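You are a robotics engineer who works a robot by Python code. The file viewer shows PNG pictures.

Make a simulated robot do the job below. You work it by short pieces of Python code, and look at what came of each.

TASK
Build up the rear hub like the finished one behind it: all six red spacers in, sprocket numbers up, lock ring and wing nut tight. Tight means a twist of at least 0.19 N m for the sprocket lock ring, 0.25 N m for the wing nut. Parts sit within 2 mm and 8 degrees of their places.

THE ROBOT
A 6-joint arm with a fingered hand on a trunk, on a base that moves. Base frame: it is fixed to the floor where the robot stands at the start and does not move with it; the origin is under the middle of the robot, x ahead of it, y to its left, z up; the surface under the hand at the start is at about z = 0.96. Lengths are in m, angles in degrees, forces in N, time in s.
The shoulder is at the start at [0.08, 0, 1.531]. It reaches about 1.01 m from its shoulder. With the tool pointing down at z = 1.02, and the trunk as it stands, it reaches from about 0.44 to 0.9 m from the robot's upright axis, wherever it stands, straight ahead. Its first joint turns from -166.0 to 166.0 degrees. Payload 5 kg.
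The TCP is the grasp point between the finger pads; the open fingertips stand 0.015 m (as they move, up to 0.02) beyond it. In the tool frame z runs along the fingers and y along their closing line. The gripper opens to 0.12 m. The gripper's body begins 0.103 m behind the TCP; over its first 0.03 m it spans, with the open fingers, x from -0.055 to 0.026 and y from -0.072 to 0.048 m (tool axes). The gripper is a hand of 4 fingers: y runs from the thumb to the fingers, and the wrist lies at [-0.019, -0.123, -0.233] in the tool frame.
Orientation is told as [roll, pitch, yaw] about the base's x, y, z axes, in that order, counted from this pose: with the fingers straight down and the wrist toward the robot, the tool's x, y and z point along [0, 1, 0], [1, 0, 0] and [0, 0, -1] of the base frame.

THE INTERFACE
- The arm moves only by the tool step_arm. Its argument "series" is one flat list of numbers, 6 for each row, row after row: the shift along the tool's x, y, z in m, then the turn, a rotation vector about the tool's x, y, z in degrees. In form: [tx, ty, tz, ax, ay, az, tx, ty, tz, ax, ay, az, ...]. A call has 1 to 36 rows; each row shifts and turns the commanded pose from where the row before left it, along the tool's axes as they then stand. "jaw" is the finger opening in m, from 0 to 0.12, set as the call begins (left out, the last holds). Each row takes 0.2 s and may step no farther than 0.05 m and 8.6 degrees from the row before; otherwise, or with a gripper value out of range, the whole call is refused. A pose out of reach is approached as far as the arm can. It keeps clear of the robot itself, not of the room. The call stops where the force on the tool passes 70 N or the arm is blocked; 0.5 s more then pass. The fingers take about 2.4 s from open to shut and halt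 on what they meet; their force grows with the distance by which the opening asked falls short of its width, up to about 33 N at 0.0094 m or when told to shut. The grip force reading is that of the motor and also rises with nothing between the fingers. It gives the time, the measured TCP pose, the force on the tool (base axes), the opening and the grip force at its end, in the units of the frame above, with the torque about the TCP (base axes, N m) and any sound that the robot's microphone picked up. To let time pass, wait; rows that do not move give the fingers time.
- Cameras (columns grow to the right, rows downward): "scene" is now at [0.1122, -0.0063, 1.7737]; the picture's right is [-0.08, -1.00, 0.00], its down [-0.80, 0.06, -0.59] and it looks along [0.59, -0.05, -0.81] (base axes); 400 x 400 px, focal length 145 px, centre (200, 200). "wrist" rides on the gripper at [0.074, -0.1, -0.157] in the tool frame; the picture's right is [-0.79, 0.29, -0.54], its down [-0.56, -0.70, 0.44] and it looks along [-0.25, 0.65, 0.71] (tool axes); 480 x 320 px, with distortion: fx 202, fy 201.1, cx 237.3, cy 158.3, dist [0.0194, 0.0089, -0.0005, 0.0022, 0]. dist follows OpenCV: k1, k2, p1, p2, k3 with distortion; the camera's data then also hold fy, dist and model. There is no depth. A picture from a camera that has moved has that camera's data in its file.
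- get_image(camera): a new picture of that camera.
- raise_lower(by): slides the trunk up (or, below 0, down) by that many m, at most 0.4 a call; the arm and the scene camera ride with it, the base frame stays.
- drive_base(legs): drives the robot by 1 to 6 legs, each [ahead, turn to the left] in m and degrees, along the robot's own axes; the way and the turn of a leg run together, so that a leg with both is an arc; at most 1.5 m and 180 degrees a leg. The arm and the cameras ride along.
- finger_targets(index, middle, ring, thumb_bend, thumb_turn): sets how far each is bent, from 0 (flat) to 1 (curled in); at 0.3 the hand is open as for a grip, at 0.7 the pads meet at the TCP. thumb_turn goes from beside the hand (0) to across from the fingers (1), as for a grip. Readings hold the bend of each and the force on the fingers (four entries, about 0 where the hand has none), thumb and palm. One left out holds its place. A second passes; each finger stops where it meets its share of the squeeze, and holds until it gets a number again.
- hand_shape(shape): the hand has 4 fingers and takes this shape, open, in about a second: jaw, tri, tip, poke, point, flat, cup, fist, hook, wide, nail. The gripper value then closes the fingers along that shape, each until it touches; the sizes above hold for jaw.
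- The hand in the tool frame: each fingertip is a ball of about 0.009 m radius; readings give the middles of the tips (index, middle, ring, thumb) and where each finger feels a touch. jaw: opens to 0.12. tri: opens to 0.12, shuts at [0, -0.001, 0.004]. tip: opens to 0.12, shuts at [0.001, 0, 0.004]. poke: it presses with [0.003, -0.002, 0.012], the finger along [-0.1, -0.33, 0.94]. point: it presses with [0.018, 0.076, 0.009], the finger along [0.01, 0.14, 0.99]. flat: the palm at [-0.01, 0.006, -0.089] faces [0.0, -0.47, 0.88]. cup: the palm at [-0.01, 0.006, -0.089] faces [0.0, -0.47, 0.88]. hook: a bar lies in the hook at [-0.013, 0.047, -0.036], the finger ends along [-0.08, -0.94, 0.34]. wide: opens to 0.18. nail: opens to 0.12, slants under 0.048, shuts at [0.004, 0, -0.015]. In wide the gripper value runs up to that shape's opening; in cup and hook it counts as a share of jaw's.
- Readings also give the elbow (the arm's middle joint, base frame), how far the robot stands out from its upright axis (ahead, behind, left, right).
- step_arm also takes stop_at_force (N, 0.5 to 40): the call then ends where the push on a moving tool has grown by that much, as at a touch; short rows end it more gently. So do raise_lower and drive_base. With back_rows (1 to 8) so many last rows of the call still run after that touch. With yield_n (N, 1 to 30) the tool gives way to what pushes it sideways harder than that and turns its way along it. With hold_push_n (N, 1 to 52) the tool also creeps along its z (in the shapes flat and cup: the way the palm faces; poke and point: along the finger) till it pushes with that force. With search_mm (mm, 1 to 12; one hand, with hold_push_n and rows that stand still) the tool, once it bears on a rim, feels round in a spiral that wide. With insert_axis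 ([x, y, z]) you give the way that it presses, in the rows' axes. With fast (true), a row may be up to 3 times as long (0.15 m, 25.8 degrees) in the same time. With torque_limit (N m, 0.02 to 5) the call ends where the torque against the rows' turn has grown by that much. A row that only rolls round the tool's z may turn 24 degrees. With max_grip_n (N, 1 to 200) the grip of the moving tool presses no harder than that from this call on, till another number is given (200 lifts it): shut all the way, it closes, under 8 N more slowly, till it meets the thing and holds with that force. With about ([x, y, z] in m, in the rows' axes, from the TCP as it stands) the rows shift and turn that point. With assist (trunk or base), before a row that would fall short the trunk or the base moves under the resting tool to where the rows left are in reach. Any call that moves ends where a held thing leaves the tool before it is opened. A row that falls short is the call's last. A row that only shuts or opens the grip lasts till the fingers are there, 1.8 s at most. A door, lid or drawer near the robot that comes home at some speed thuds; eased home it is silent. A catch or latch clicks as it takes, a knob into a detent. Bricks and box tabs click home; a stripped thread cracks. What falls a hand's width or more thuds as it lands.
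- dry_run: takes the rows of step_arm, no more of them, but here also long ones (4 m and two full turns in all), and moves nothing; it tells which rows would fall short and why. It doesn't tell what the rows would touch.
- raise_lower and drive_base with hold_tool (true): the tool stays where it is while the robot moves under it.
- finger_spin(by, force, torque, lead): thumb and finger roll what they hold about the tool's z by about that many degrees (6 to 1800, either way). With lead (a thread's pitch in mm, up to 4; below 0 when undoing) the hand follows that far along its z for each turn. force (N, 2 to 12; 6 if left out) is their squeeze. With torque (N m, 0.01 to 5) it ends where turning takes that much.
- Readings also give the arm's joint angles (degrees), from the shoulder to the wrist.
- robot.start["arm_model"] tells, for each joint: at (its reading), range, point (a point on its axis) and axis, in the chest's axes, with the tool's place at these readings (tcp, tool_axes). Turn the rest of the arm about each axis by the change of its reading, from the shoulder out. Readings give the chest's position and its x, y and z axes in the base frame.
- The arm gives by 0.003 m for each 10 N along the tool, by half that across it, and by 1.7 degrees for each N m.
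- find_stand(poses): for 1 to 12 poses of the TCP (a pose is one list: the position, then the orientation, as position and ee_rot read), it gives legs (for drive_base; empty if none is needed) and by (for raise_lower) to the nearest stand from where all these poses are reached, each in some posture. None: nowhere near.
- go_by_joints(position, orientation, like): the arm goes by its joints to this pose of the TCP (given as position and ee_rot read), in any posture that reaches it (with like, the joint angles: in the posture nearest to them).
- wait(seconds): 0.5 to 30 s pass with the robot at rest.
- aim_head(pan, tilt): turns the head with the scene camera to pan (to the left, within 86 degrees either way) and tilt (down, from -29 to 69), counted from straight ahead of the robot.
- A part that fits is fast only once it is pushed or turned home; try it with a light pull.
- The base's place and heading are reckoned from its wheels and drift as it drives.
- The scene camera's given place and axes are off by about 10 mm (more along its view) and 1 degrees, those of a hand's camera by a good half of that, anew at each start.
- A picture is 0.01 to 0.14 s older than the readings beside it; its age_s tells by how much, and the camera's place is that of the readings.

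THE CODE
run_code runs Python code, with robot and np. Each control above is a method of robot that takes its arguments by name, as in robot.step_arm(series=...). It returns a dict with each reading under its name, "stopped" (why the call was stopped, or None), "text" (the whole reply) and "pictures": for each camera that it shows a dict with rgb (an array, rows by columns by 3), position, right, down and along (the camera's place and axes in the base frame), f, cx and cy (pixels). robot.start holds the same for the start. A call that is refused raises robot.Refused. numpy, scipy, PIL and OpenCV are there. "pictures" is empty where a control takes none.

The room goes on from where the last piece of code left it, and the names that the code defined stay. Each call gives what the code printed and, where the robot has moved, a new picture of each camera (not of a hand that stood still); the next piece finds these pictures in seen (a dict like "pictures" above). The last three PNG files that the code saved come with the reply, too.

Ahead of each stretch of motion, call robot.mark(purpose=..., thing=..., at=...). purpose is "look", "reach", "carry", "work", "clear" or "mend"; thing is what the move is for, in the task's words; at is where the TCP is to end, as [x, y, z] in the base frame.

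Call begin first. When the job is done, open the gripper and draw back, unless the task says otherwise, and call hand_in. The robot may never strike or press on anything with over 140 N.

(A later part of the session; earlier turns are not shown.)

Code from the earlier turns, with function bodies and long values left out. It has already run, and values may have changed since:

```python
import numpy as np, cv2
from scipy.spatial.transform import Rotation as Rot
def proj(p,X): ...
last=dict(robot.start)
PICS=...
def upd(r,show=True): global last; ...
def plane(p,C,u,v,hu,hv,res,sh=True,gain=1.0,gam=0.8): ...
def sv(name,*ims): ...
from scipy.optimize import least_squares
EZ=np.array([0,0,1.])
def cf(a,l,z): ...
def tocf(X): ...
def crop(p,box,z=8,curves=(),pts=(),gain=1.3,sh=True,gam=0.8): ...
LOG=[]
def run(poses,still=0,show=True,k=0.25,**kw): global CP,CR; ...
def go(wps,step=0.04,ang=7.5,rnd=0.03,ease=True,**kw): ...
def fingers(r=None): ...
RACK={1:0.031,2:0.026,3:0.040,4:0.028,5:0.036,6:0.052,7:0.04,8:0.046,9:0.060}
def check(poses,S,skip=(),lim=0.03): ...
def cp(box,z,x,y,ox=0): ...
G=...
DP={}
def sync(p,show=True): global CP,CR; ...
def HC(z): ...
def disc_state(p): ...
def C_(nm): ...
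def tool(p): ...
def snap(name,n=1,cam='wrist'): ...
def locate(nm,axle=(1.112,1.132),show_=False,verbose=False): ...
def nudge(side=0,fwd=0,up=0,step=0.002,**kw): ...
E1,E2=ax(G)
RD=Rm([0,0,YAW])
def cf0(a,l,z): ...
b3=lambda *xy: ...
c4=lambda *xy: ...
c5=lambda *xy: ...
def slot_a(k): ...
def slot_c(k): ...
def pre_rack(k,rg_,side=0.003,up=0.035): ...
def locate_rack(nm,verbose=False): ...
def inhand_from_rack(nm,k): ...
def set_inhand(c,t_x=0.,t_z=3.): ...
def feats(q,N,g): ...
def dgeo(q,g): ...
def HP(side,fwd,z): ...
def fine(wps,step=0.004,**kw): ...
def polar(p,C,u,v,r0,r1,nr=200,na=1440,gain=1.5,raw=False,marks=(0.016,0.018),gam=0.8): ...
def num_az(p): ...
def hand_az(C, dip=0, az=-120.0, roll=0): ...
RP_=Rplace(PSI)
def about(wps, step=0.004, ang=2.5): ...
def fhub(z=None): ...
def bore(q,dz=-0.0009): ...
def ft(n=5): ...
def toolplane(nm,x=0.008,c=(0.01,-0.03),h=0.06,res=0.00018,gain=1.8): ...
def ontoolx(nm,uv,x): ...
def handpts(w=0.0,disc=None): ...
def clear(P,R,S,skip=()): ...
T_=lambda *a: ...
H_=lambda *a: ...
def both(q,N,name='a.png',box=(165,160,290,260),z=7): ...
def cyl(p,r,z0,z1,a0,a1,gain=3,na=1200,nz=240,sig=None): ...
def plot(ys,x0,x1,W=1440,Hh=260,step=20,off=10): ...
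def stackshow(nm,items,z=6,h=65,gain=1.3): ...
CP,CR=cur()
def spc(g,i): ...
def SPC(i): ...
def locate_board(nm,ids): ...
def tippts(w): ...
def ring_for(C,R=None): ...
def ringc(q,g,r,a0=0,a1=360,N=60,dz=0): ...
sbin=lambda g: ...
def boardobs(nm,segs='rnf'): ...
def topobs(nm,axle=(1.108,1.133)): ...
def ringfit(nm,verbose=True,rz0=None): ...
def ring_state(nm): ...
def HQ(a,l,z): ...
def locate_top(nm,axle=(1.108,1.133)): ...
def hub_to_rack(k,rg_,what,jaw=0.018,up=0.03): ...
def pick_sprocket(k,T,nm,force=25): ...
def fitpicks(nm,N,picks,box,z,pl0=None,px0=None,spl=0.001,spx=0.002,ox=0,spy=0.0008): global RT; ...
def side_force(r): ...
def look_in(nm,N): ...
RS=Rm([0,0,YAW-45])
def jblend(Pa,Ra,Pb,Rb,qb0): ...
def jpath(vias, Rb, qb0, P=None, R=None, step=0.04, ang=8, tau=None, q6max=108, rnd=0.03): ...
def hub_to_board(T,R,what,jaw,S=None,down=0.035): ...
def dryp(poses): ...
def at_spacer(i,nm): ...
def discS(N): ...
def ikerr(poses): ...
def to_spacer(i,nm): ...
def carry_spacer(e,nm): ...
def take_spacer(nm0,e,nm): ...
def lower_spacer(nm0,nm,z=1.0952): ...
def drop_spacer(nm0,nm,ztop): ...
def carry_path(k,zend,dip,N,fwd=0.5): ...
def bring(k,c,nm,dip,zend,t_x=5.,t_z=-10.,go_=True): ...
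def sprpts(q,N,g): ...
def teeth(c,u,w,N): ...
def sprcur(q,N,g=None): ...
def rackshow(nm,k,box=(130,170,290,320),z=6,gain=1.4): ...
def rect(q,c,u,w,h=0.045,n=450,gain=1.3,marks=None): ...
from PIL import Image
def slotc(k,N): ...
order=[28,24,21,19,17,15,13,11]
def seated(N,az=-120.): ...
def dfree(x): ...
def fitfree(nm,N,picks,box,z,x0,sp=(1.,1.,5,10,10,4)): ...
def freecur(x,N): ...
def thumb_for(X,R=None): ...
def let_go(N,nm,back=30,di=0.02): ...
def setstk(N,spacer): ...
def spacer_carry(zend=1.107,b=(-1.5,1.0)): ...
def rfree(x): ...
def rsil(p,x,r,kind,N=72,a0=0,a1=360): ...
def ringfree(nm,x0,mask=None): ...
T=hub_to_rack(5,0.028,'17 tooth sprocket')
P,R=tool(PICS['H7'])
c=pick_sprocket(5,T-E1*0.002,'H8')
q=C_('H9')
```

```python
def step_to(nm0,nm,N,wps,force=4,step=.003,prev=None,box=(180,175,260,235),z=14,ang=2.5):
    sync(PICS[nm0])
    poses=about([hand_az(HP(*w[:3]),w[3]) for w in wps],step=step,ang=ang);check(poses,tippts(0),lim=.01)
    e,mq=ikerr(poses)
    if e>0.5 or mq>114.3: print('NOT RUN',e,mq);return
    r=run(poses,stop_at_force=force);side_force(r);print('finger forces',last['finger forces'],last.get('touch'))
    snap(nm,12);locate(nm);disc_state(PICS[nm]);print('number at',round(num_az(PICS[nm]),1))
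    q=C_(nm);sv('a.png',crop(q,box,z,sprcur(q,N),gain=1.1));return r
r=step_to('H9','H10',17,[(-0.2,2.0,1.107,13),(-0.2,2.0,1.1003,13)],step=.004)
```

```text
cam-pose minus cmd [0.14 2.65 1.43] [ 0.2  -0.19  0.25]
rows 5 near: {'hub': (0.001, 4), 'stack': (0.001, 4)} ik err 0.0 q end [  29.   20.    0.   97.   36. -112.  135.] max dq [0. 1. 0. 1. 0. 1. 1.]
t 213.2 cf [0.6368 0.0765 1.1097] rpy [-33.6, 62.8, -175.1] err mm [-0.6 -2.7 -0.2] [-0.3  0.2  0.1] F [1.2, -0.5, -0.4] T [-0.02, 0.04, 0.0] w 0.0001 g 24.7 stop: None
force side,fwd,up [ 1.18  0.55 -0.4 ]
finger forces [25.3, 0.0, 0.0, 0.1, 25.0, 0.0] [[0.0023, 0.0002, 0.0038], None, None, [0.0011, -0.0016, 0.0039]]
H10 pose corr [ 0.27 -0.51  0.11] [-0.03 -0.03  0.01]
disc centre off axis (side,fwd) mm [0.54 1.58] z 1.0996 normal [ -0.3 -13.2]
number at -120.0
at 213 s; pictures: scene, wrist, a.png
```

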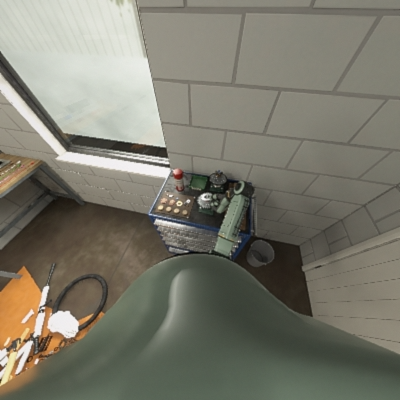

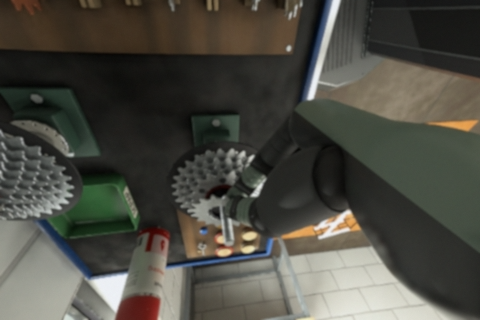

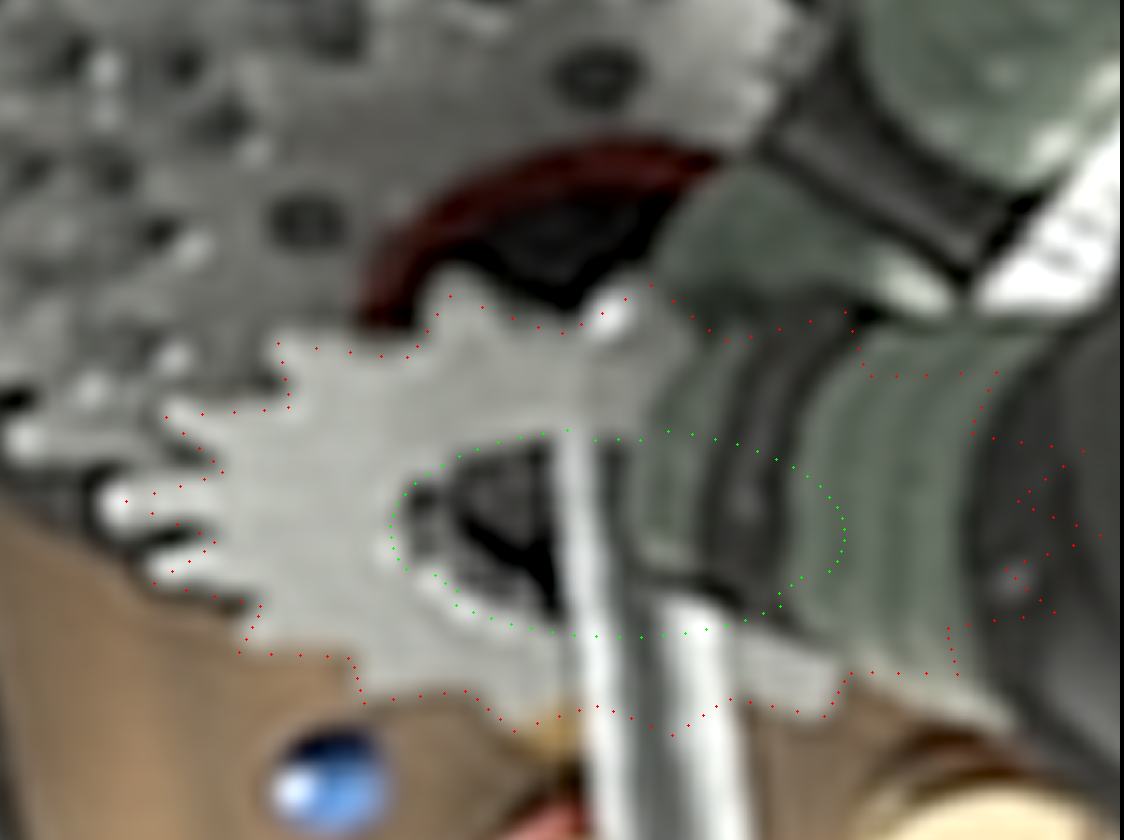

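```python
r=step_to('H10','H11',17,[(-0.3,1.0,1.0995,13),(-0.3,-0.6,1.0988,12.5)],step=.002)
```

```text
cam-pose minus cmd [ 0.38 -0.11 -0.4 ] [-0.28  0.13 -0.  ]
rows 2 near: {'hub': (0.002, 0), 'stack': (0.002, 0)} ik err 0.0 q end [  30.   20.    0.   97.   37. -112.  134.] max dq [0. 0. 0. 0. 0. 0. 0.]
t 214.5 cf [0.6348 0.0757 1.1089] rpy [-35.2, 63.4, -176.5] err mm [-0.8 -1.   0.7] [0.1 0.  0.1] F [1.5, 0.9, 0.4] T [0.03, -0.02, -0.01] w 0.0001 g 25.5 stop: None
force side,fwd,up [0.34 1.72 0.4 ]
finger forces [25.5, 0.0, 0.0, 0.0, 25.7, 0.0] [[0.0013, -0.0007, 0.0039], None, None, [0.0014, -0.0016, 0.0043]]
H11 pose corr [ 1.33 -0.4  -0.32] [-0.05 -0.07  0.  ]
disc centre off axis (side,fwd) mm [-0.83  0.19] z 1.0988 normal [ -0.5 -12.3]
number at -120.0
at 215 s; pictures: scene, wrist, a.png
```

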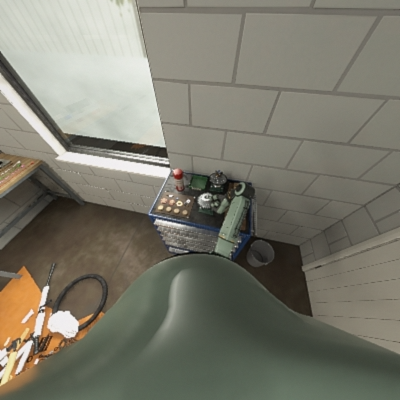

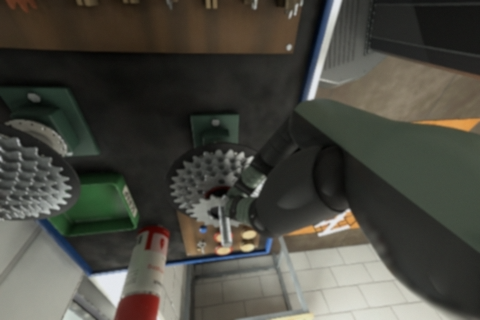

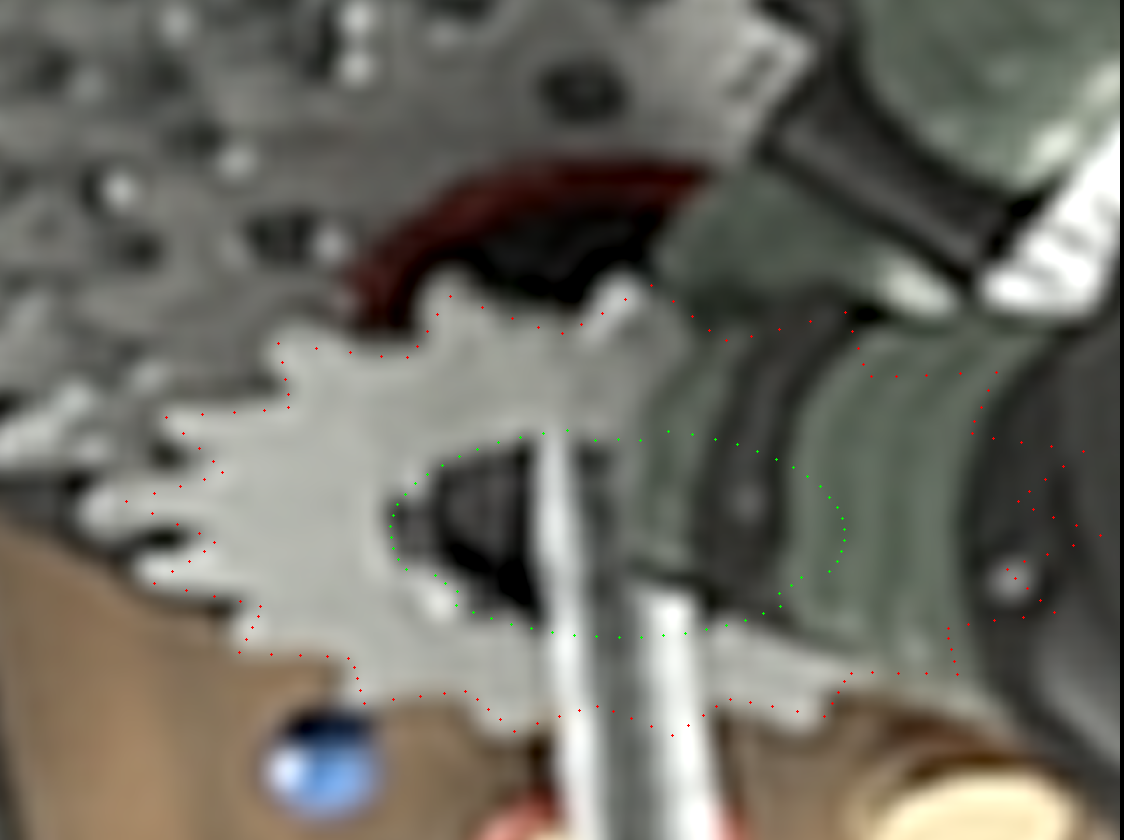

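```python
r=step_to('H11','H12',17,[(-0.5,-0.4,1.0962,9.5),(-0.5,-0.2,1.0925,9)],step=.002,force=5,ang=2)
```

```text
cam-pose minus cmd [ 0.43  1.16 -0.23] [ 0.11  0.02 -0.01]
rows 4 near: {'hub': (0.002, 3), 'stack': (-0.003, 3)} ik err 0.0 q end [  31.   18.    0.   96.   40. -109.  132.] max dq [1. 1. 0. 0. 1. 1. 1.]
t 215.7 cf [0.6344 0.0739 1.1004] rpy [-40.4, 66.0, 178.7] err mm [-1.4 -2.7  0.4] [ 0.1  0.2 -0. ] F [0.4, 0.5, -0.4] T [-0.02, 0.02, -0.02] w 0.0001 g 24.8 stop: None
force side,fwd,up [-0.1   0.63 -0.4 ]
finger forces [25.9, 0.0, 0.1, 0.0, 25.9, 0.1] [[0.0018, 0.0, 0.0043], None, None, [0.0015, -0.0024, 0.0039]]
H12 pose corr [ 0.81 -0.47 -1.22] [-0.11 -0.04  0.07]
disc centre off axis (side,fwd) mm [-0.62 -1.25] z 1.0926 normal [-0.4 -9.1]
number at -120.1
at 216 s; pictures: scene, wrist, a.png
```

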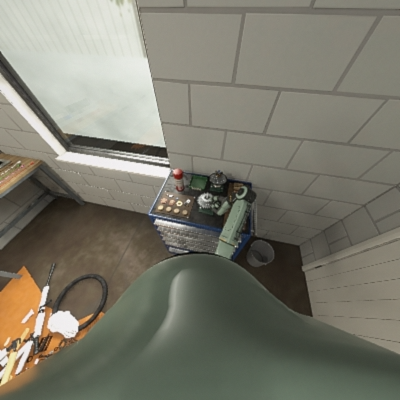

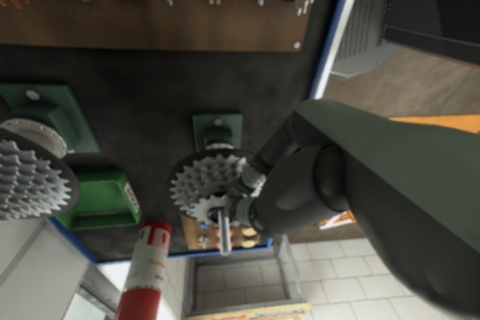

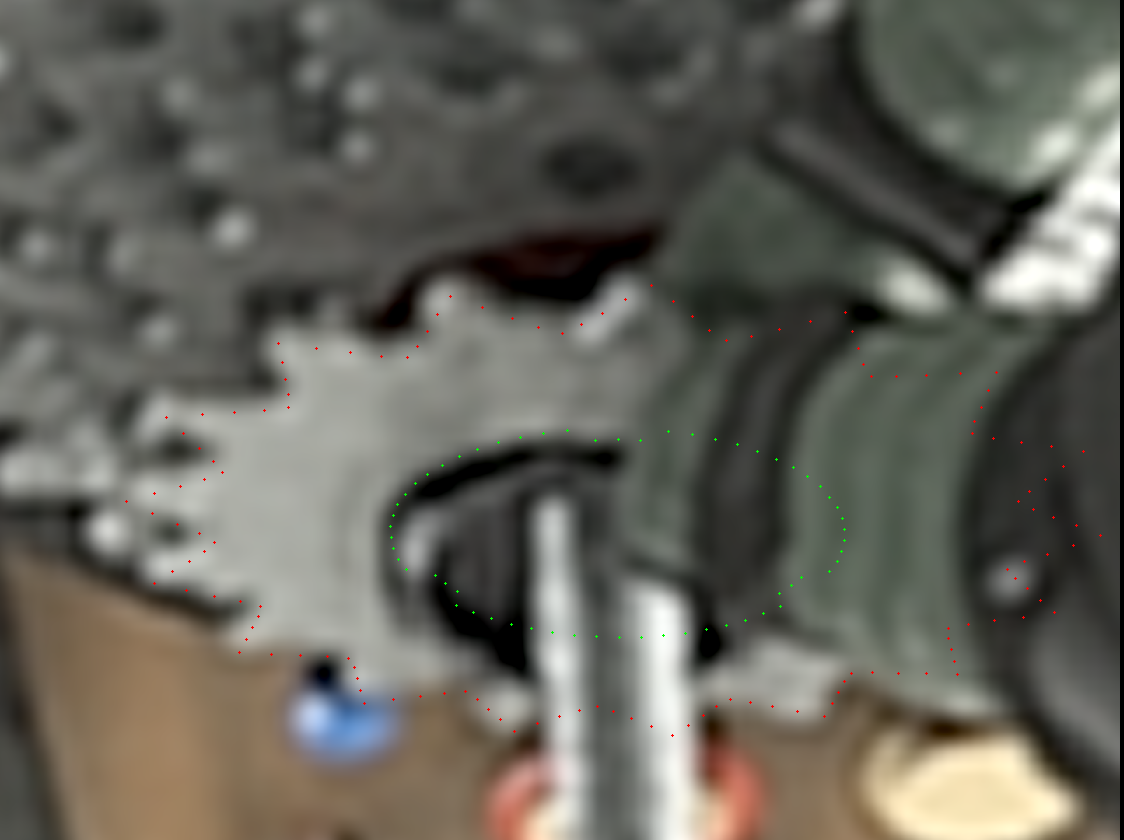

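```python
def let_go(N,nm,back=28,idx=0.695):
    robot.mark(purpose='clear',thing='%d tooth sprocket'%N,at=list(CP-RP_[:,2]*back/1000))
    r=upd(robot.finger_targets(index=idx,thumb_bend=0.62));fingers()
    r=nudge(0,-back,0,step=0.012,stop_at_force=6)
    snap(nm,8);locate(nm,axle=(1.108,1.13))
    q=C_(nm);c_=proj(q,HC(1.08));sv('a.png',crop(q,(c_[0]-60,c_[1]-55,c_[0]+60,c_[1]+55),8,seated(N)+seated(order[order.index(N)-1])[:1],gain=1.3))
sync(PICS['H12'])
let_go(17,'H13')
```

```text
cam-pose minus cmd [-0.53  0.11  0.05] [-0.06  0.1  -0.13]
t 217.0 P [0.6262, -0.1228, 1.1006] rpy [-40.2, 66.0, 178.7] F [-2.2, 0.4, 4.3] T [-0.03, 0.05, -0.03] w 0.0141 g 1.5 stop: None
   shape: fingers
   bend: [0.66, 1.0, 1.0, 0.63, 1.0]
   finger forces: [3.8, 0.0, 0.0, 0.0, 0.1, 0.0]
   fingertips: [[0.0068, 0.0081, 0.0058], [-0.0119, -0.0029, -0.0703], [-0.0334, -0.0046, -0.0773], [-0.0009, -0.0203, 0.0028]]
   touch: [[0.0132, 0.0155, 0.0071], -, -, -]
   joint angles: [31.4, 18.6, 0.0, 96.0, 39.5, -108.8, 132.0]
t 219.2 cf [0.6197 0.05   1.0994] rpy [-40.2, 66.0, 178.7] err mm [-1.1 -1.6 -0.8] [ 0.1  0.  -0.1] F [0.7, 0.4, 0.7] T [0.0, -0.02, -0.01] w 0.0267 g 0.1 stop: None
H13 pose corr [ 1.48 -1.03 -0.36] [-0.11 -0.02 -0.03]
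at 219 s; pictures: scene, wrist, a.png
```

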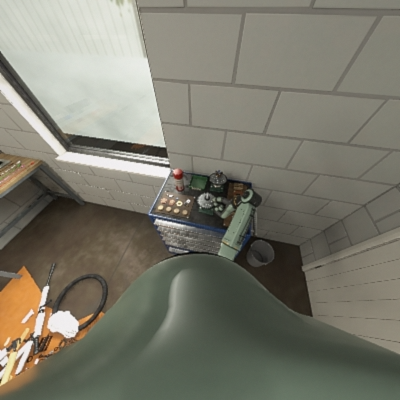

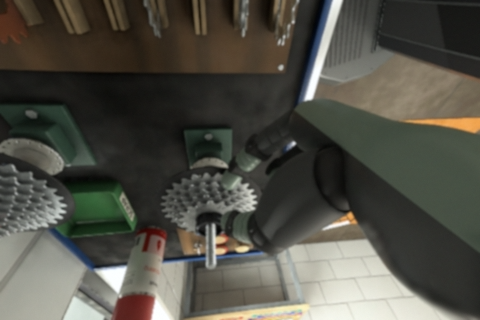

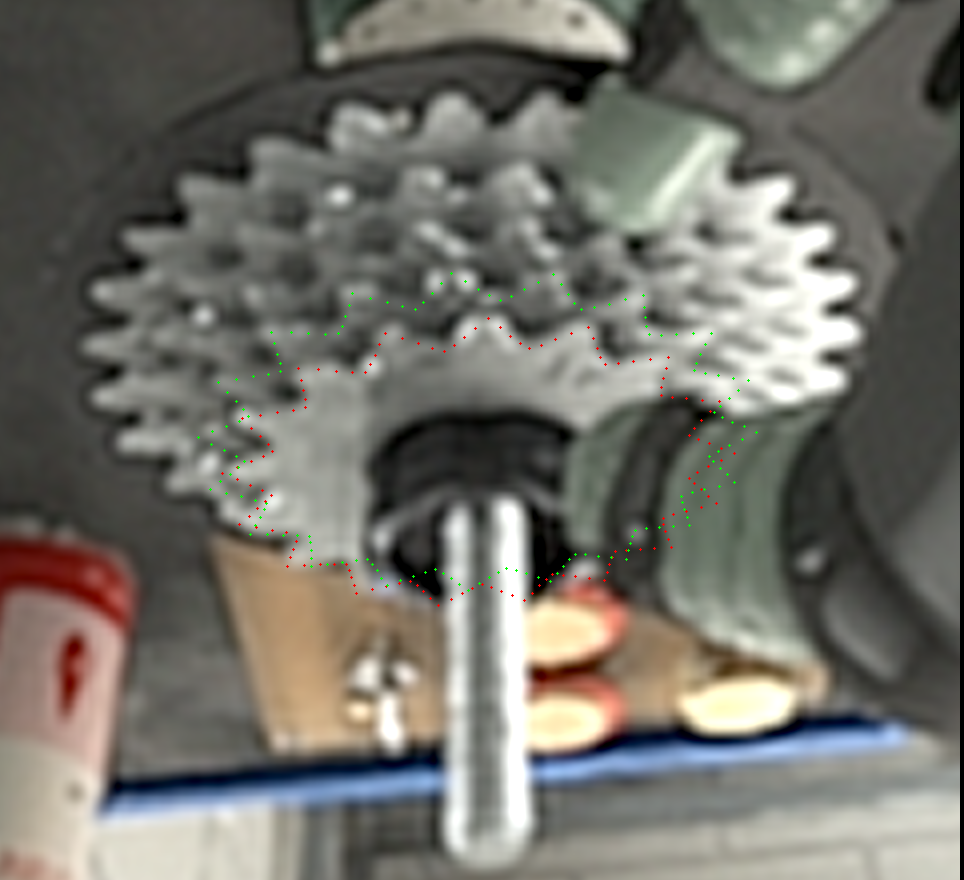

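```python
setstk(17,False)
def cropat(nm,X,h,z,cur_=[],gain=1.2):
    q=C_(nm);c_=proj(q,np.array(X));return crop(q,(int(c_[0])-h,int(c_[1])-h,int(c_[0])+h,int(c_[1])+h),z,cur_,gain=gain)
for nm in PICS:
    try:
        q=C_(nm);X=cf(0.68,0.33,0.975);d=X-q['position'];uv=proj(q,X)
        if 10<uv[0]<470 and 10<uv[1]<310 and np.linalg.norm(d)<0.33: print(nm,round(np.linalg.norm(d),3),(tocf(d)/np.linalg.norm(d)).round(2),uv.round(0),nm in DP)
    except Exception as ex: pass
sv('a.png',crop(C_('F2'),(50,80,270,190),6,[],gain=1.2))
sv('b.png',crop(C_('H5'),(0,70,160,210),7,[],gain=1.2))
sv('c.png',crop(C_('G1'),(130,80,300,165),8,[],gain=1.2))
```

```text
D1 0.297 [ 0.67  0.06 -0.74] [183. 121.] True
D2 0.257 [ 0.76  0.07 -0.65] [197.  97.] True
D3 0.258 [ 0.76  0.07 -0.65] [197.  98.] True
F1 0.221 [ 0.52 -0.4  -0.76] [176. 122.] True
F2 0.221 [ 0.52 -0.4  -0.76] [176. 122.] True
G1 0.252 [ 0.46 -0.59 -0.66] [223. 122.] True
H1 0.29 [ 0.39 -0.72 -0.57] [256. 124.] True
at 219 s; pictures: a.png, b.png, c.png
```

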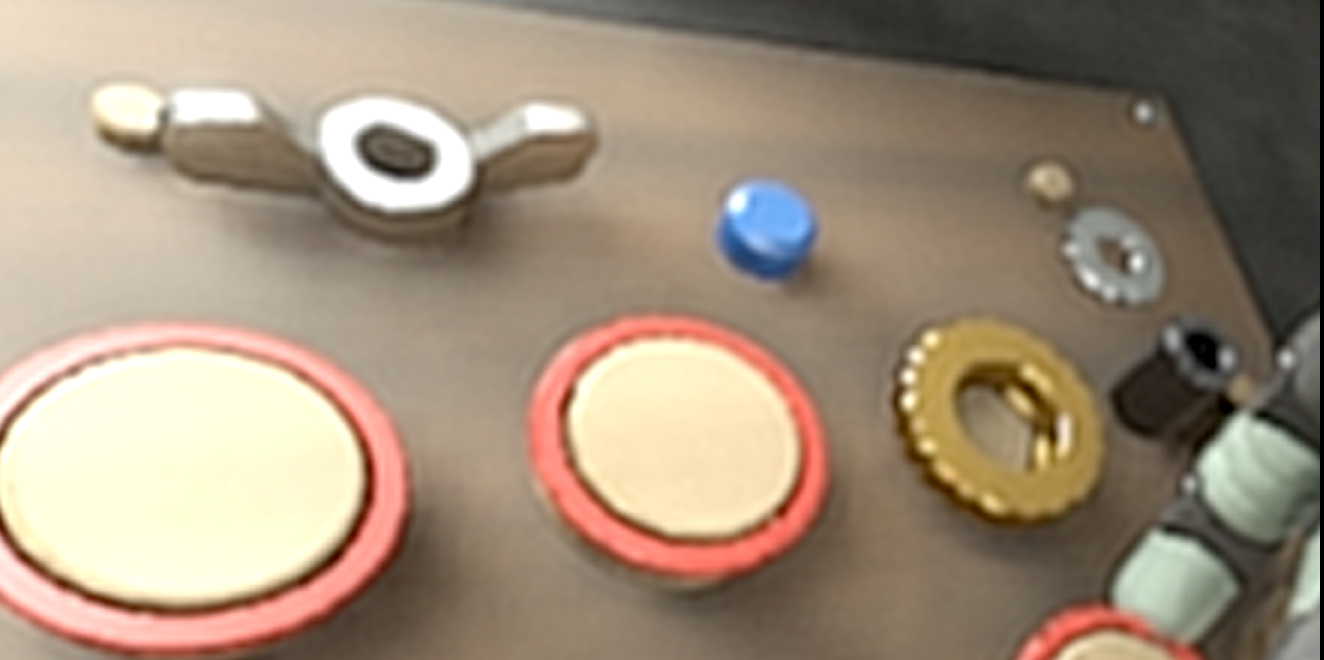

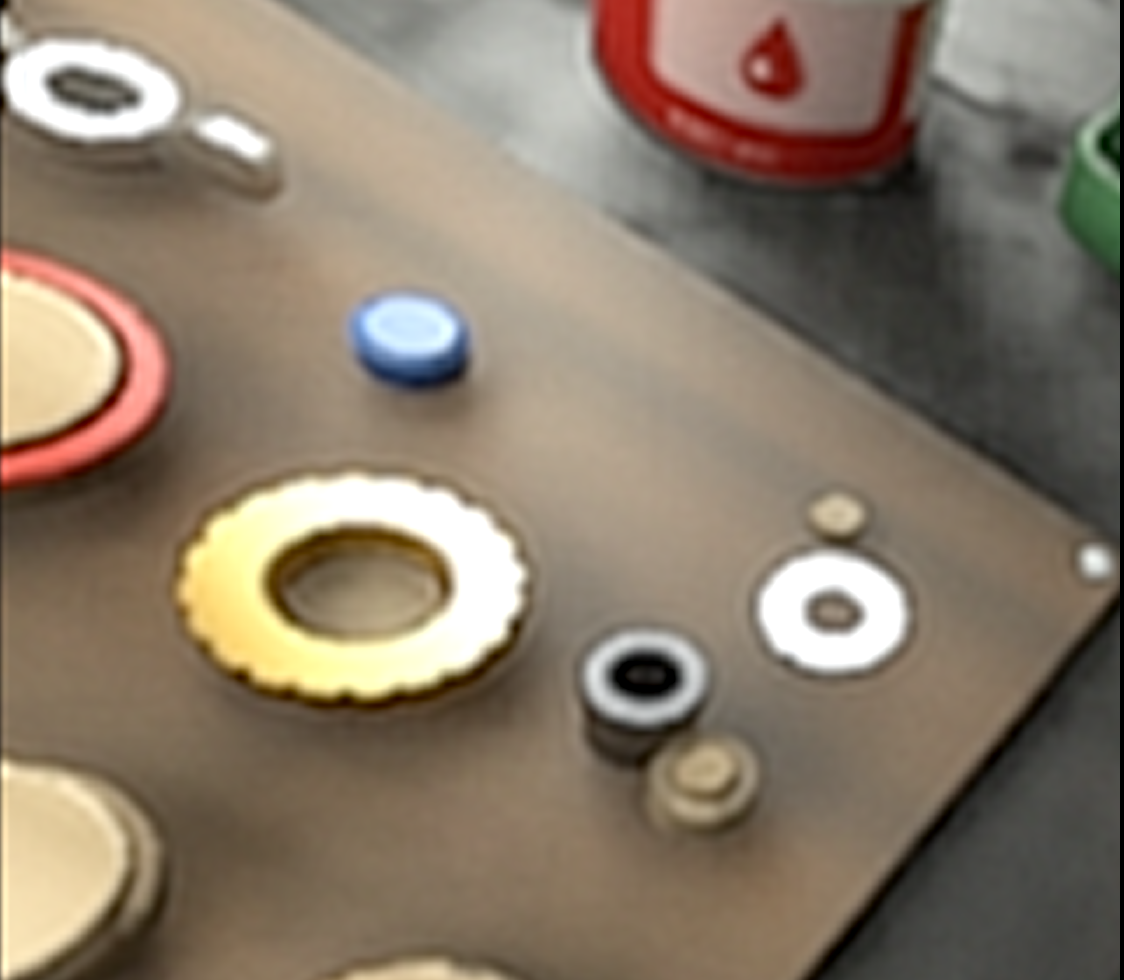

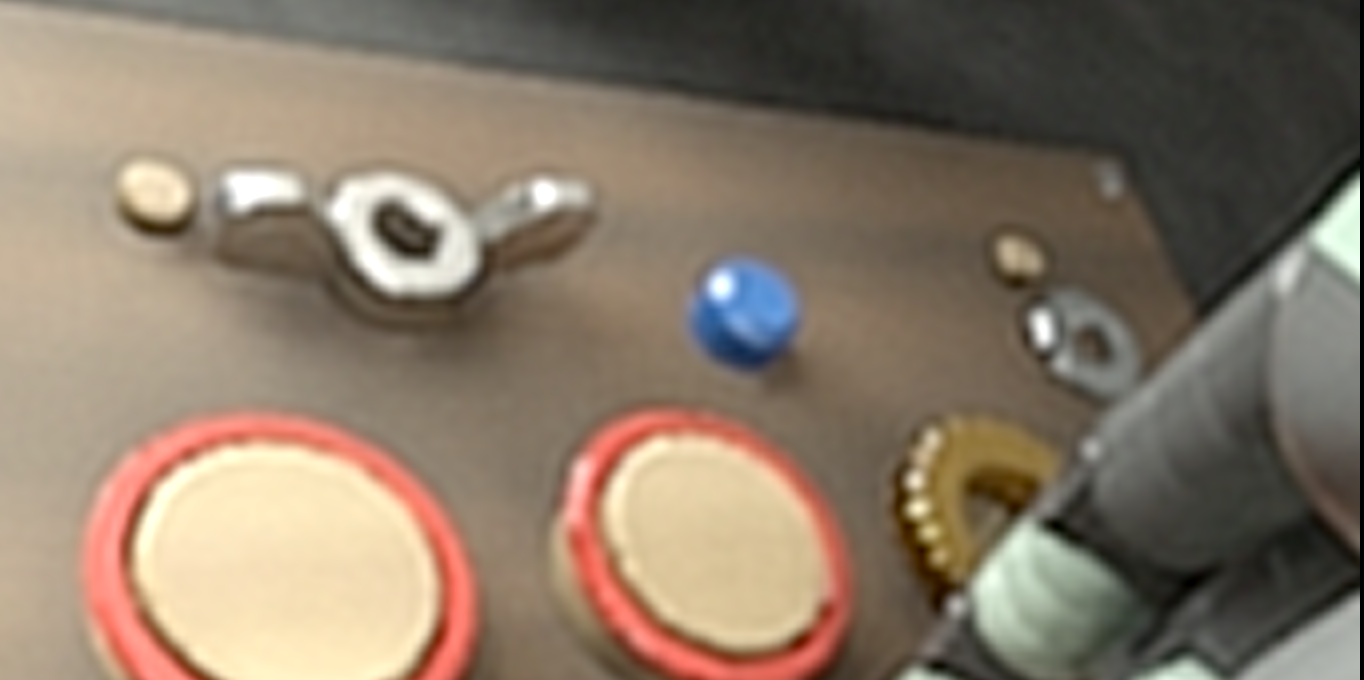

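```python
def tri2(obs):
    def res(X): return np.concatenate([proj(C_(nm),X)-uv for nm,uv in obs])
    o=least_squares(res,cf(0.67,0.32,0.98));return o.x,o.fun
f2=lambda x,y:('F2',cp((50,80),6,x,y));h5=lambda x,y:('H5',cp((0,70),7,x,y));g1=lambda x,y:('G1',cp((130,80),8,x,y))
PT={}
for k,ob in dict(nut=[f2(397,150),h5(93,90),g1(403,233)],wingR=[f2(585,120),h5(268,150),g1(590,195)],wingL=[f2(170,105),g1(222,190)],cap=[f2(769,215),h5(408,325),g1(748,298)],lock=[f2(1005,415),h5(357,583)],sleeve=[f2(1198,352),h5(645,676)],washer=[f2(1115,256),h5(833,610),g1(1090,345)],peg2=[f2(1050,182),h5(837,515),g1(1017,255)],peg3=[f2(127,108),g1(155,190)]).items():
    X,e=tri2(ob);PT[k]=X;print(k,tocf(X),e.round(1))
ims=[plane(C_(nm),cf(0.67,0.32,zz),-E2,-E1,0.11,0.06,0.00018,gain=1.2) for nm,zz in(('F2',0.98),('H5',0.98))]
Image.fromarray(np.vstack([np.array(i) for i in ims])).save('a.png')
```

```text
nut [0.695  0.3815 0.9771] [-0.1  0.2  0.1 -0.1  0.2 -0.2]
wingR [0.6977 0.3561 0.9848] [ 0.3 -0.2 -0.2  0.3 -0.4 -0.1]
wingL [0.6952 0.4069 0.9828] [-0.   0.2  0.  -0.3]
cap [0.6882 0.3258 0.975 ] [-0.1 -0.1 -0.   0.1  0.1  0. ]
lock [0.6433 0.2949 0.9787] [ 0.1  0.2  0.1 -0.2]
sleeve [0.6491 0.2522 0.9887] [ 0.   0.1  0.  -0.1]
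washer [0.6859 0.2425 0.9683] [ 0.2 -0.2 -0.1  0.3 -0.2 -0.1]
peg2 [0.7037 0.2545 0.9704] [ 0.2 -0.3  0.  -0.1 -0.2  0.4]
peg3 [0.703  0.4106 0.972 ] [-0.   0.1  0.  -0.1]
at 219 s; pictures: a.png
```

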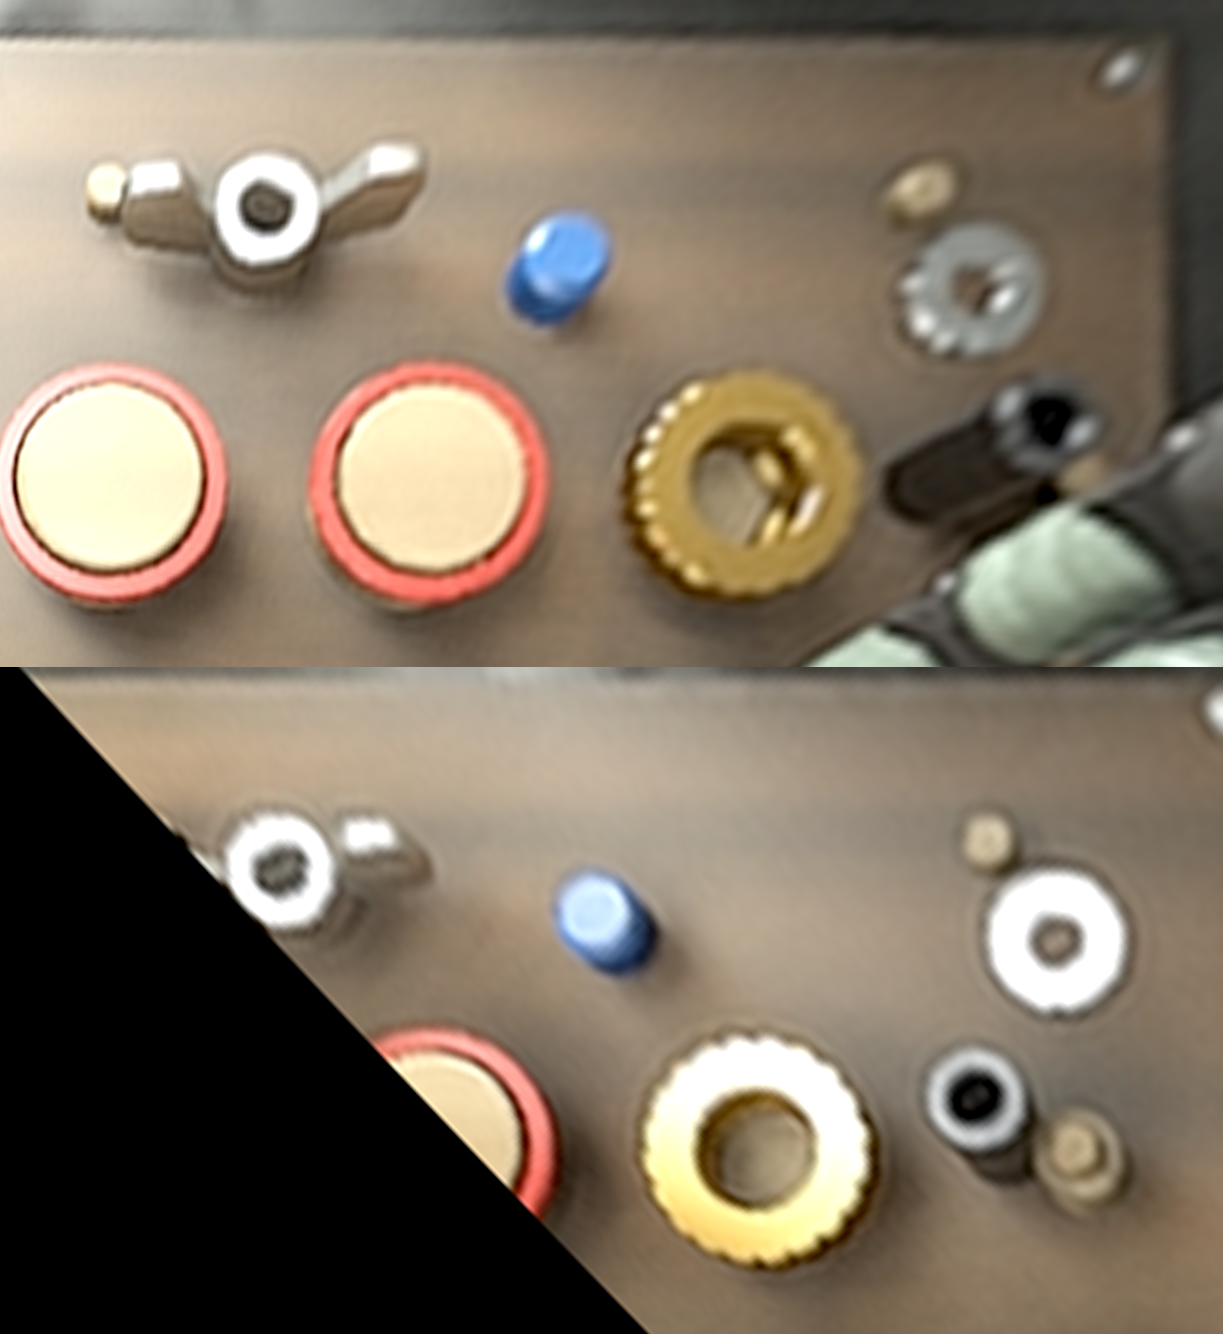

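```python
def Ry(y): return Rot.from_rotvec([0,0,np.radians(y)]).as_matrix()@RD
print(np.abs(Ry(-45)-RS).max())
def to_spacer(i,nm,yaw,jaw):
    R_=Ry(yaw);T=SPC(i)+EZ*0.0062-R_[:,1]*0.0015
    poses=hub_to_board(T,R_,'red spacer',jaw)
    if ikerr(poses)[0]>0.5 or not dryp(poses): print('NOT RUN');return
    r=run(poses[:-4],jaw=jaw)
    if np.linalg.norm(LOG[-1][0])>0.006: print('fell short');return
    snap(nm+'a',4);locate_board(nm+'a',list(range(6)));sync(PICS[nm+'a'])
    r=go([(T+EZ*0.022,R_),(T,R_)],step=0.012,rnd=0.004,stop_at_force=4);fingers()
    return at_spacer(i,nm)
sync(PICS['H13'])
e=to_spacer(4,'I1',-52,0.055)
```

```text
2.220446049250313e-16
cam-pose minus cmd [-0.61  0.28 -0.71] [0.05 0.02 0.07]
rows 17 near: {'stack': (0.005, 0)} ik err 0.0 q end [-23.  39.   0.  54. -37. -95.  90.] max dq [ 6.  6.  0. 13.  7.  6.  4.]
every row is in reach
t 223.1 cf [0.6447 0.3514 1.0203] rpy [0.1, -0.1, -70.1] err mm [ 1.1 -2.8  1.1] [-0.1 -0.1 -0.3] F [-0.5, 0.4, 0.3] T [0.01, 0.0, 0.02] w 0.0516 g 0.1 stop: None
I1a pose corr [ 0.17  0.82 -0.77] [ 0.04 -0.    0.08]
cam-pose minus cmd [ 0.38  0.41 -0.2 ] [-0.01 -0.16 -0.19]
t 224.9 cf [0.6446 0.3527 0.9839] rpy [0.2, 0.0, -69.6] err mm [ 1.4 -1.6 -0.3] [ 0.1 -0.2  0.2] F [0.3, 0.2, 0.5] T [-0.04, 0.01, 0.01] w 0.0514 g 0.1 stop: None
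   bend: [0.51, 0.93, 0.95, 0.53, 1.0]
   finger forces: [0.7, 0.0, 0.0, 0.0, 0.0, 0.0]
   fingertips: [[0.0, 0.0355, 0.0049], [-0.0111, -0.005, -0.0561], [-0.0338, -0.0076, -0.0643], [-0.0001, -0.0386, 0.0045]]
   touch: [[0.0027, 0.0406, 0.0155], -, -, -]
   joint angles: [-23.1, 40.0, 0.0, 47.3, -37.1, -89.4, 93.9]
I1 pose corr [ 0.29 -0.35 -2.17] [ 0.06 -0.06  0.12]
ring in tool [0.4 1.7 4. ]
at 225 s; pictures: scene, wrist, a.png
```

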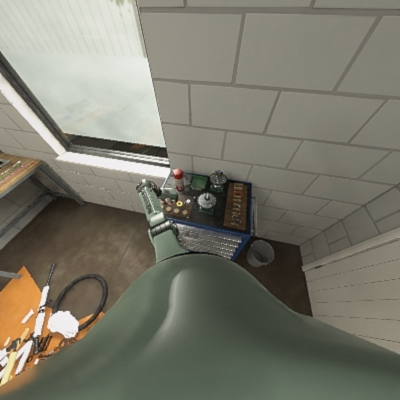

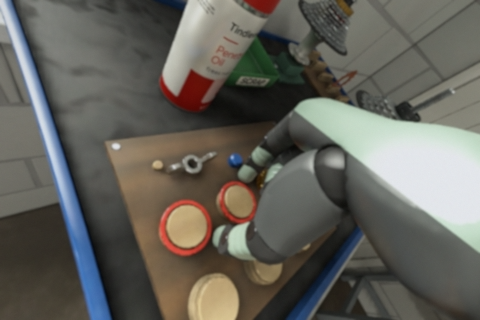

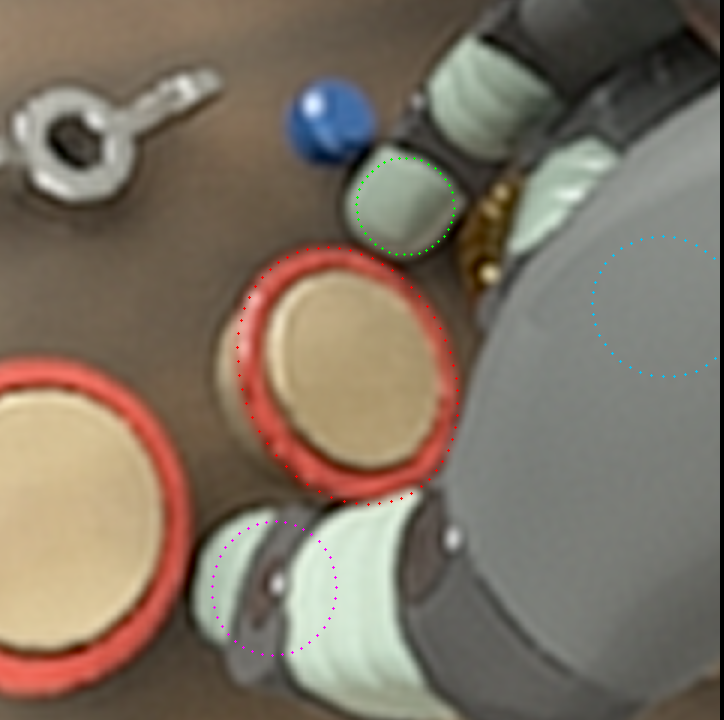

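```python
def take_spacer(nm0,e,nm,up=0.001):
    sync(PICS[nm0])
    r=run([(CP+EZ*up,CR)],still=2,jaw=0.0,max_grip_n=10,k=0);fingers()
    if not 0.033<r['width']<0.044 or r['gripper_force']<6: print('bad grip');return
    carry_spacer(e+[0,0,up],nm)
take_spacer('I1',e,'I2')
```

```text
cam-pose minus cmd [-0.81  0.44 -2.1 ] [ 0.05 -0.2   0.26]
t 226.4 cf [0.643  0.3523 0.9853] rpy [0.2, 0.0, -69.6] err mm [ 0.1 -1.5  2.3] [ 0.   0.1 -0.1] F [-0.9, -1.7, 0.2] T [-0.02, 0.02, 0.0] w 0.0341 g 10.4 stop: None
   bend: [0.57, 0.98, 0.99, 0.58, 1.0]
   finger forces: [9.6, 0.0, 0.1, 0.0, 8.3, 0.0]
   fingertips: [[0.0008, 0.0271, 0.0053], [-0.0104, -0.004, -0.0644], [-0.0327, -0.0078, -0.0715], [-0.0002, -0.0284, 0.0041]]
   touch: [[0.0007, 0.02, 0.0051], -, -, [0.0003, -0.0208, 0.0053]]
   joint angles: [-23.1, 39.9, 0.0, 47.8, -37.1, -89.7, 93.6]
rows 19 near: {'hub': (0.003, 18), 'stack': (0.003, 18)} ik err 0.0 q end [ 10.  17.   0. 109.  -5. -89.   6.] max dq [5. 3. 0. 8. 5. 3. 9.]
t 230.7 cf [0.649  0.1033 1.1134] rpy [-0.1, 0.2, -18.2] err mm [ 1.2 -1.5  1.4] [-0.   0.2 -0.4] F [0.8, 0.0, -0.5] T [0.01, -0.02, 0.0] w 0.036 g 9.7 stop: None
   bend: [0.58, 1.0, 1.0, 0.57, 1.0]
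   finger forces: [9.3, 0.0, 0.1, 0.1, 8.9, 0.0]
   fingertips: [[-0.0001, 0.0256, 0.0051], [-0.0113, -0.0036, -0.0694], [-0.0325, -0.0053, -0.0784], [0.0004, -0.0293, 0.0032]]
   touch: [[0.001, 0.0194, 0.0058], -, -, [0.0009, -0.0225, 0.0056]]
   joint angles: [10.1, 17.1, 0.0, 108.8, -4.8, -89.3, 6.5]
I2 pose corr [-0.8   0.   -1.17] [0.02 0.01 0.06]
cost 11.6 rx=0.0012(0.0003) ry=-0.0014(0.0006) drz=0.0003(0.0007) t_rx=-0.5527(1.4701) t_ry=2.7087(0.8581)
[('I2', -0.1, 0.31), ('I2', 0.11, 0.2), ('I2', -0.34, 0.06), ('I2', 0.46, 0.26), ('I2', -0.47, 0.13), ('I2', 0.53, 0.17)]
ring off axis (along,lateral) mm [-4.65  2.09] z 1.1092
{'rx': 0.0012, 'ry': -0.0014, 'rz': 0.0053, 't_rx': -0.5527, 't_ry': 2.7087}
at 231 s; pictures: scene, wrist, a.png
```

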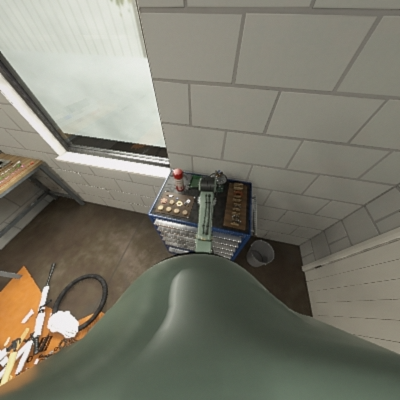

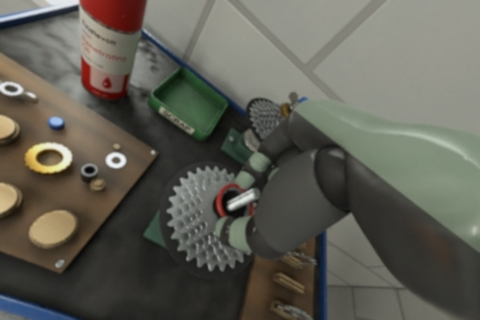

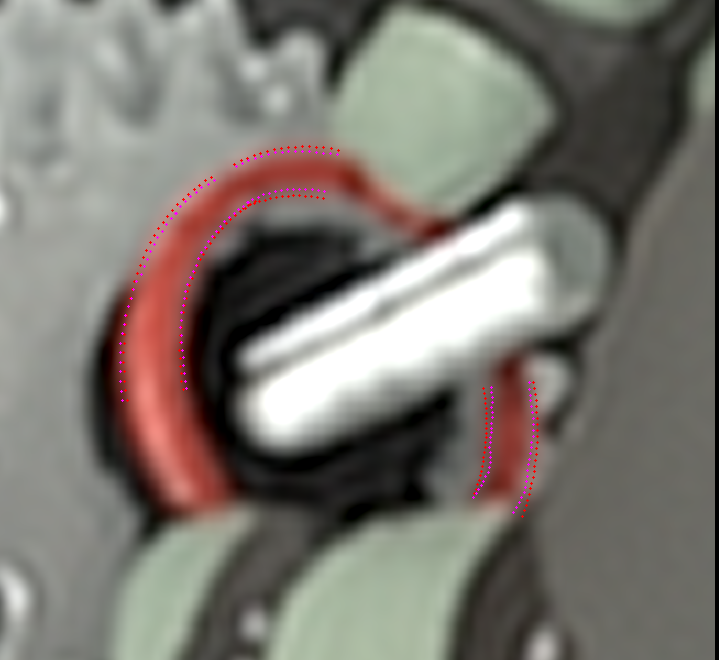

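```python
def ring_to(nm0,nm,wps,force=2.5,step=.004):
    sync(PICS[nm0])
    r=go([ring_for(HQ(*w)) for w in wps],step=step,rnd=.001,stop_at_force=force);fingers()
    snap(nm,10);locate_top(nm);im=ringfit(nm);e=ring_state(nm);print({k:round(float(G[k]),4) for k in('rx','ry','rz','t_rx','t_ry')});sv('a.png',im);return e
e=ring_to('I2','I3',[(-0.3,0.3,1.1015)],step=.005)
```

```text
cam-pose minus cmd [-0.07  0.18  2.16] [-0.02  0.07 -0.22]
t 231.6 cf [0.6533 0.1015 1.1072] rpy [0.0, 0.3, -17.7] err mm [ 1.  -1.2  0.4] [0.1 0.3 0.1] F [0.1, 0.5, 1.1] T [-0.01, -0.02, 0.03] w 0.036 g 10.3 stop: None
   bend: [0.58, 1.0, 1.0, 0.56, 1.0]
   finger forces: [9.3, 0.0, 0.1, 0.0, 9.1, 0.1]
   fingertips: [[-0.0001, 0.0256, 0.0051], [-0.0113, -0.0036, -0.0694], [-0.0325, -0.0053, -0.0784], [0.0004, -0.0293, 0.0032]]
   touch: [[0.0006, 0.0188, 0.0045], -, -, [0.0014, -0.0229, 0.0055]]
   joint angles: [10.6, 17.1, 0.0, 107.5, -4.2, -88.0, 5.8]
I3 pose corr [-1.   -0.58 -0.42] [-0.   -0.01  0.05]
cost 11.3 rx=0.0010(0.0003) ry=-0.0009(0.0006) drz=0.0003(0.0007) t_rx=-0.3869(1.4023) t_ry=3.7164(0.8482)
[('I3', -0.1, 0.13), ('I3', 0.1, 0.12), ('I3', -0.4, 0.09), ('I3', 0.35, 0.23), ('I3', -0.51, 0.08), ('I3', 0.69, 0.24)]
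ring off axis (along,lateral) mm [ 0.49 -0.75] z 1.1021
{'rx': 0.001, 'ry': -0.0009, 'rz': 0.0056, 't_rx': -0.3869, 't_ry': 3.7164}
at 232 s; pictures: scene, wrist, a.png
```

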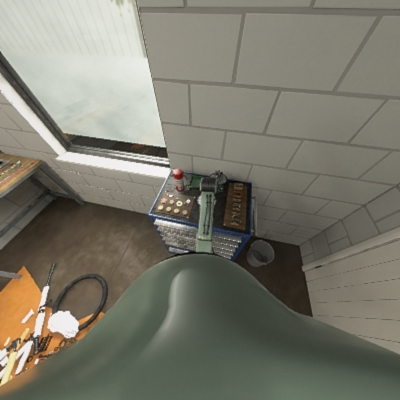

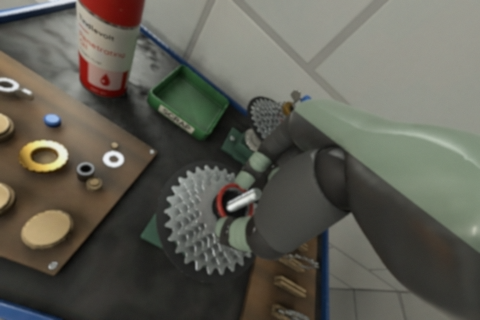

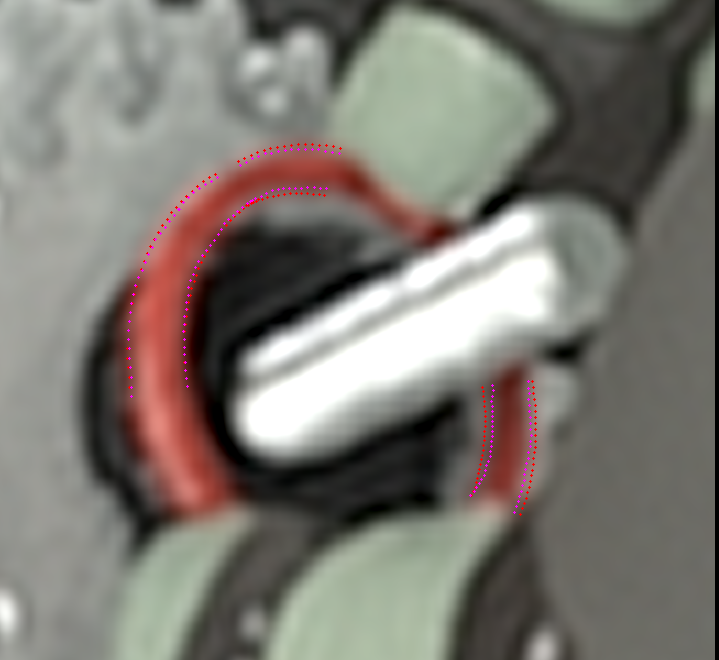

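```python
e=ring_to('I3','I4',[(0.1,-0.3,1.0945)],step=.003,force=3)
```

```text
cam-pose minus cmd [-0.19 -0.61  0.79] [0.07 0.12 0.12]
t 233.1 cf [0.6529 0.1029 1.1024] rpy [0.0, 0.2, -17.8] err mm [1.2 0.6 2.3] [0.1 0.2 0. ] F [0.8, 0.1, 0.2] T [0.0, -0.06, -0.05] w 0.0347 g 9.4 stop: stopped in row 4: the force on the tool changed by as much as was asked; the commanded pose now lies on the row's line, as far along as the tool got
   bend: [0.6, 1.0, 1.0, 0.57, 1.0]
   finger forces: [9.6, 0.1, 0.0, 0.1, 9.1, 0.0]
   fingertips: [[0.0015, 0.0236, 0.0042], [-0.0113, -0.0036, -0.0694], [-0.0325, -0.0053, -0.0784], [0.0011, -0.0278, 0.0023]]
   touch: [[0.0014, 0.0183, 0.0056], -, -, [0.001, -0.0201, 0.0039]]
   joint angles: [10.5, 16.7, 0.0, 107.0, -4.3, -87.0, 6.0]
I4 pose corr [-0.31  0.04  0.29] [0.01 0.02 0.08]
cost 21.7 rx=0.0016(0.0003) ry=-0.0040(0.0005) drz=0.0002(0.0007) t_rx=-2.1644(1.5098) t_ry=1.2106(1.0692)
[('I4', -0.09, 0.17), ('I4', 0.36, 0.23), ('I4', -0.24, 0.2), ('I4', 0.36, 0.54), ('I4', -1.2, 0.11), ('I4', 0.7, 0.07)]
ring off axis (along,lateral) mm [-2.61  0.63] z 1.0964
{'rx': 0.0016, 'ry': -0.004, 'rz': 0.0058, 't_rx': -2.1644, 't_ry': 1.2106}
at 233 s; pictures: scene, wrist, a.png
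```

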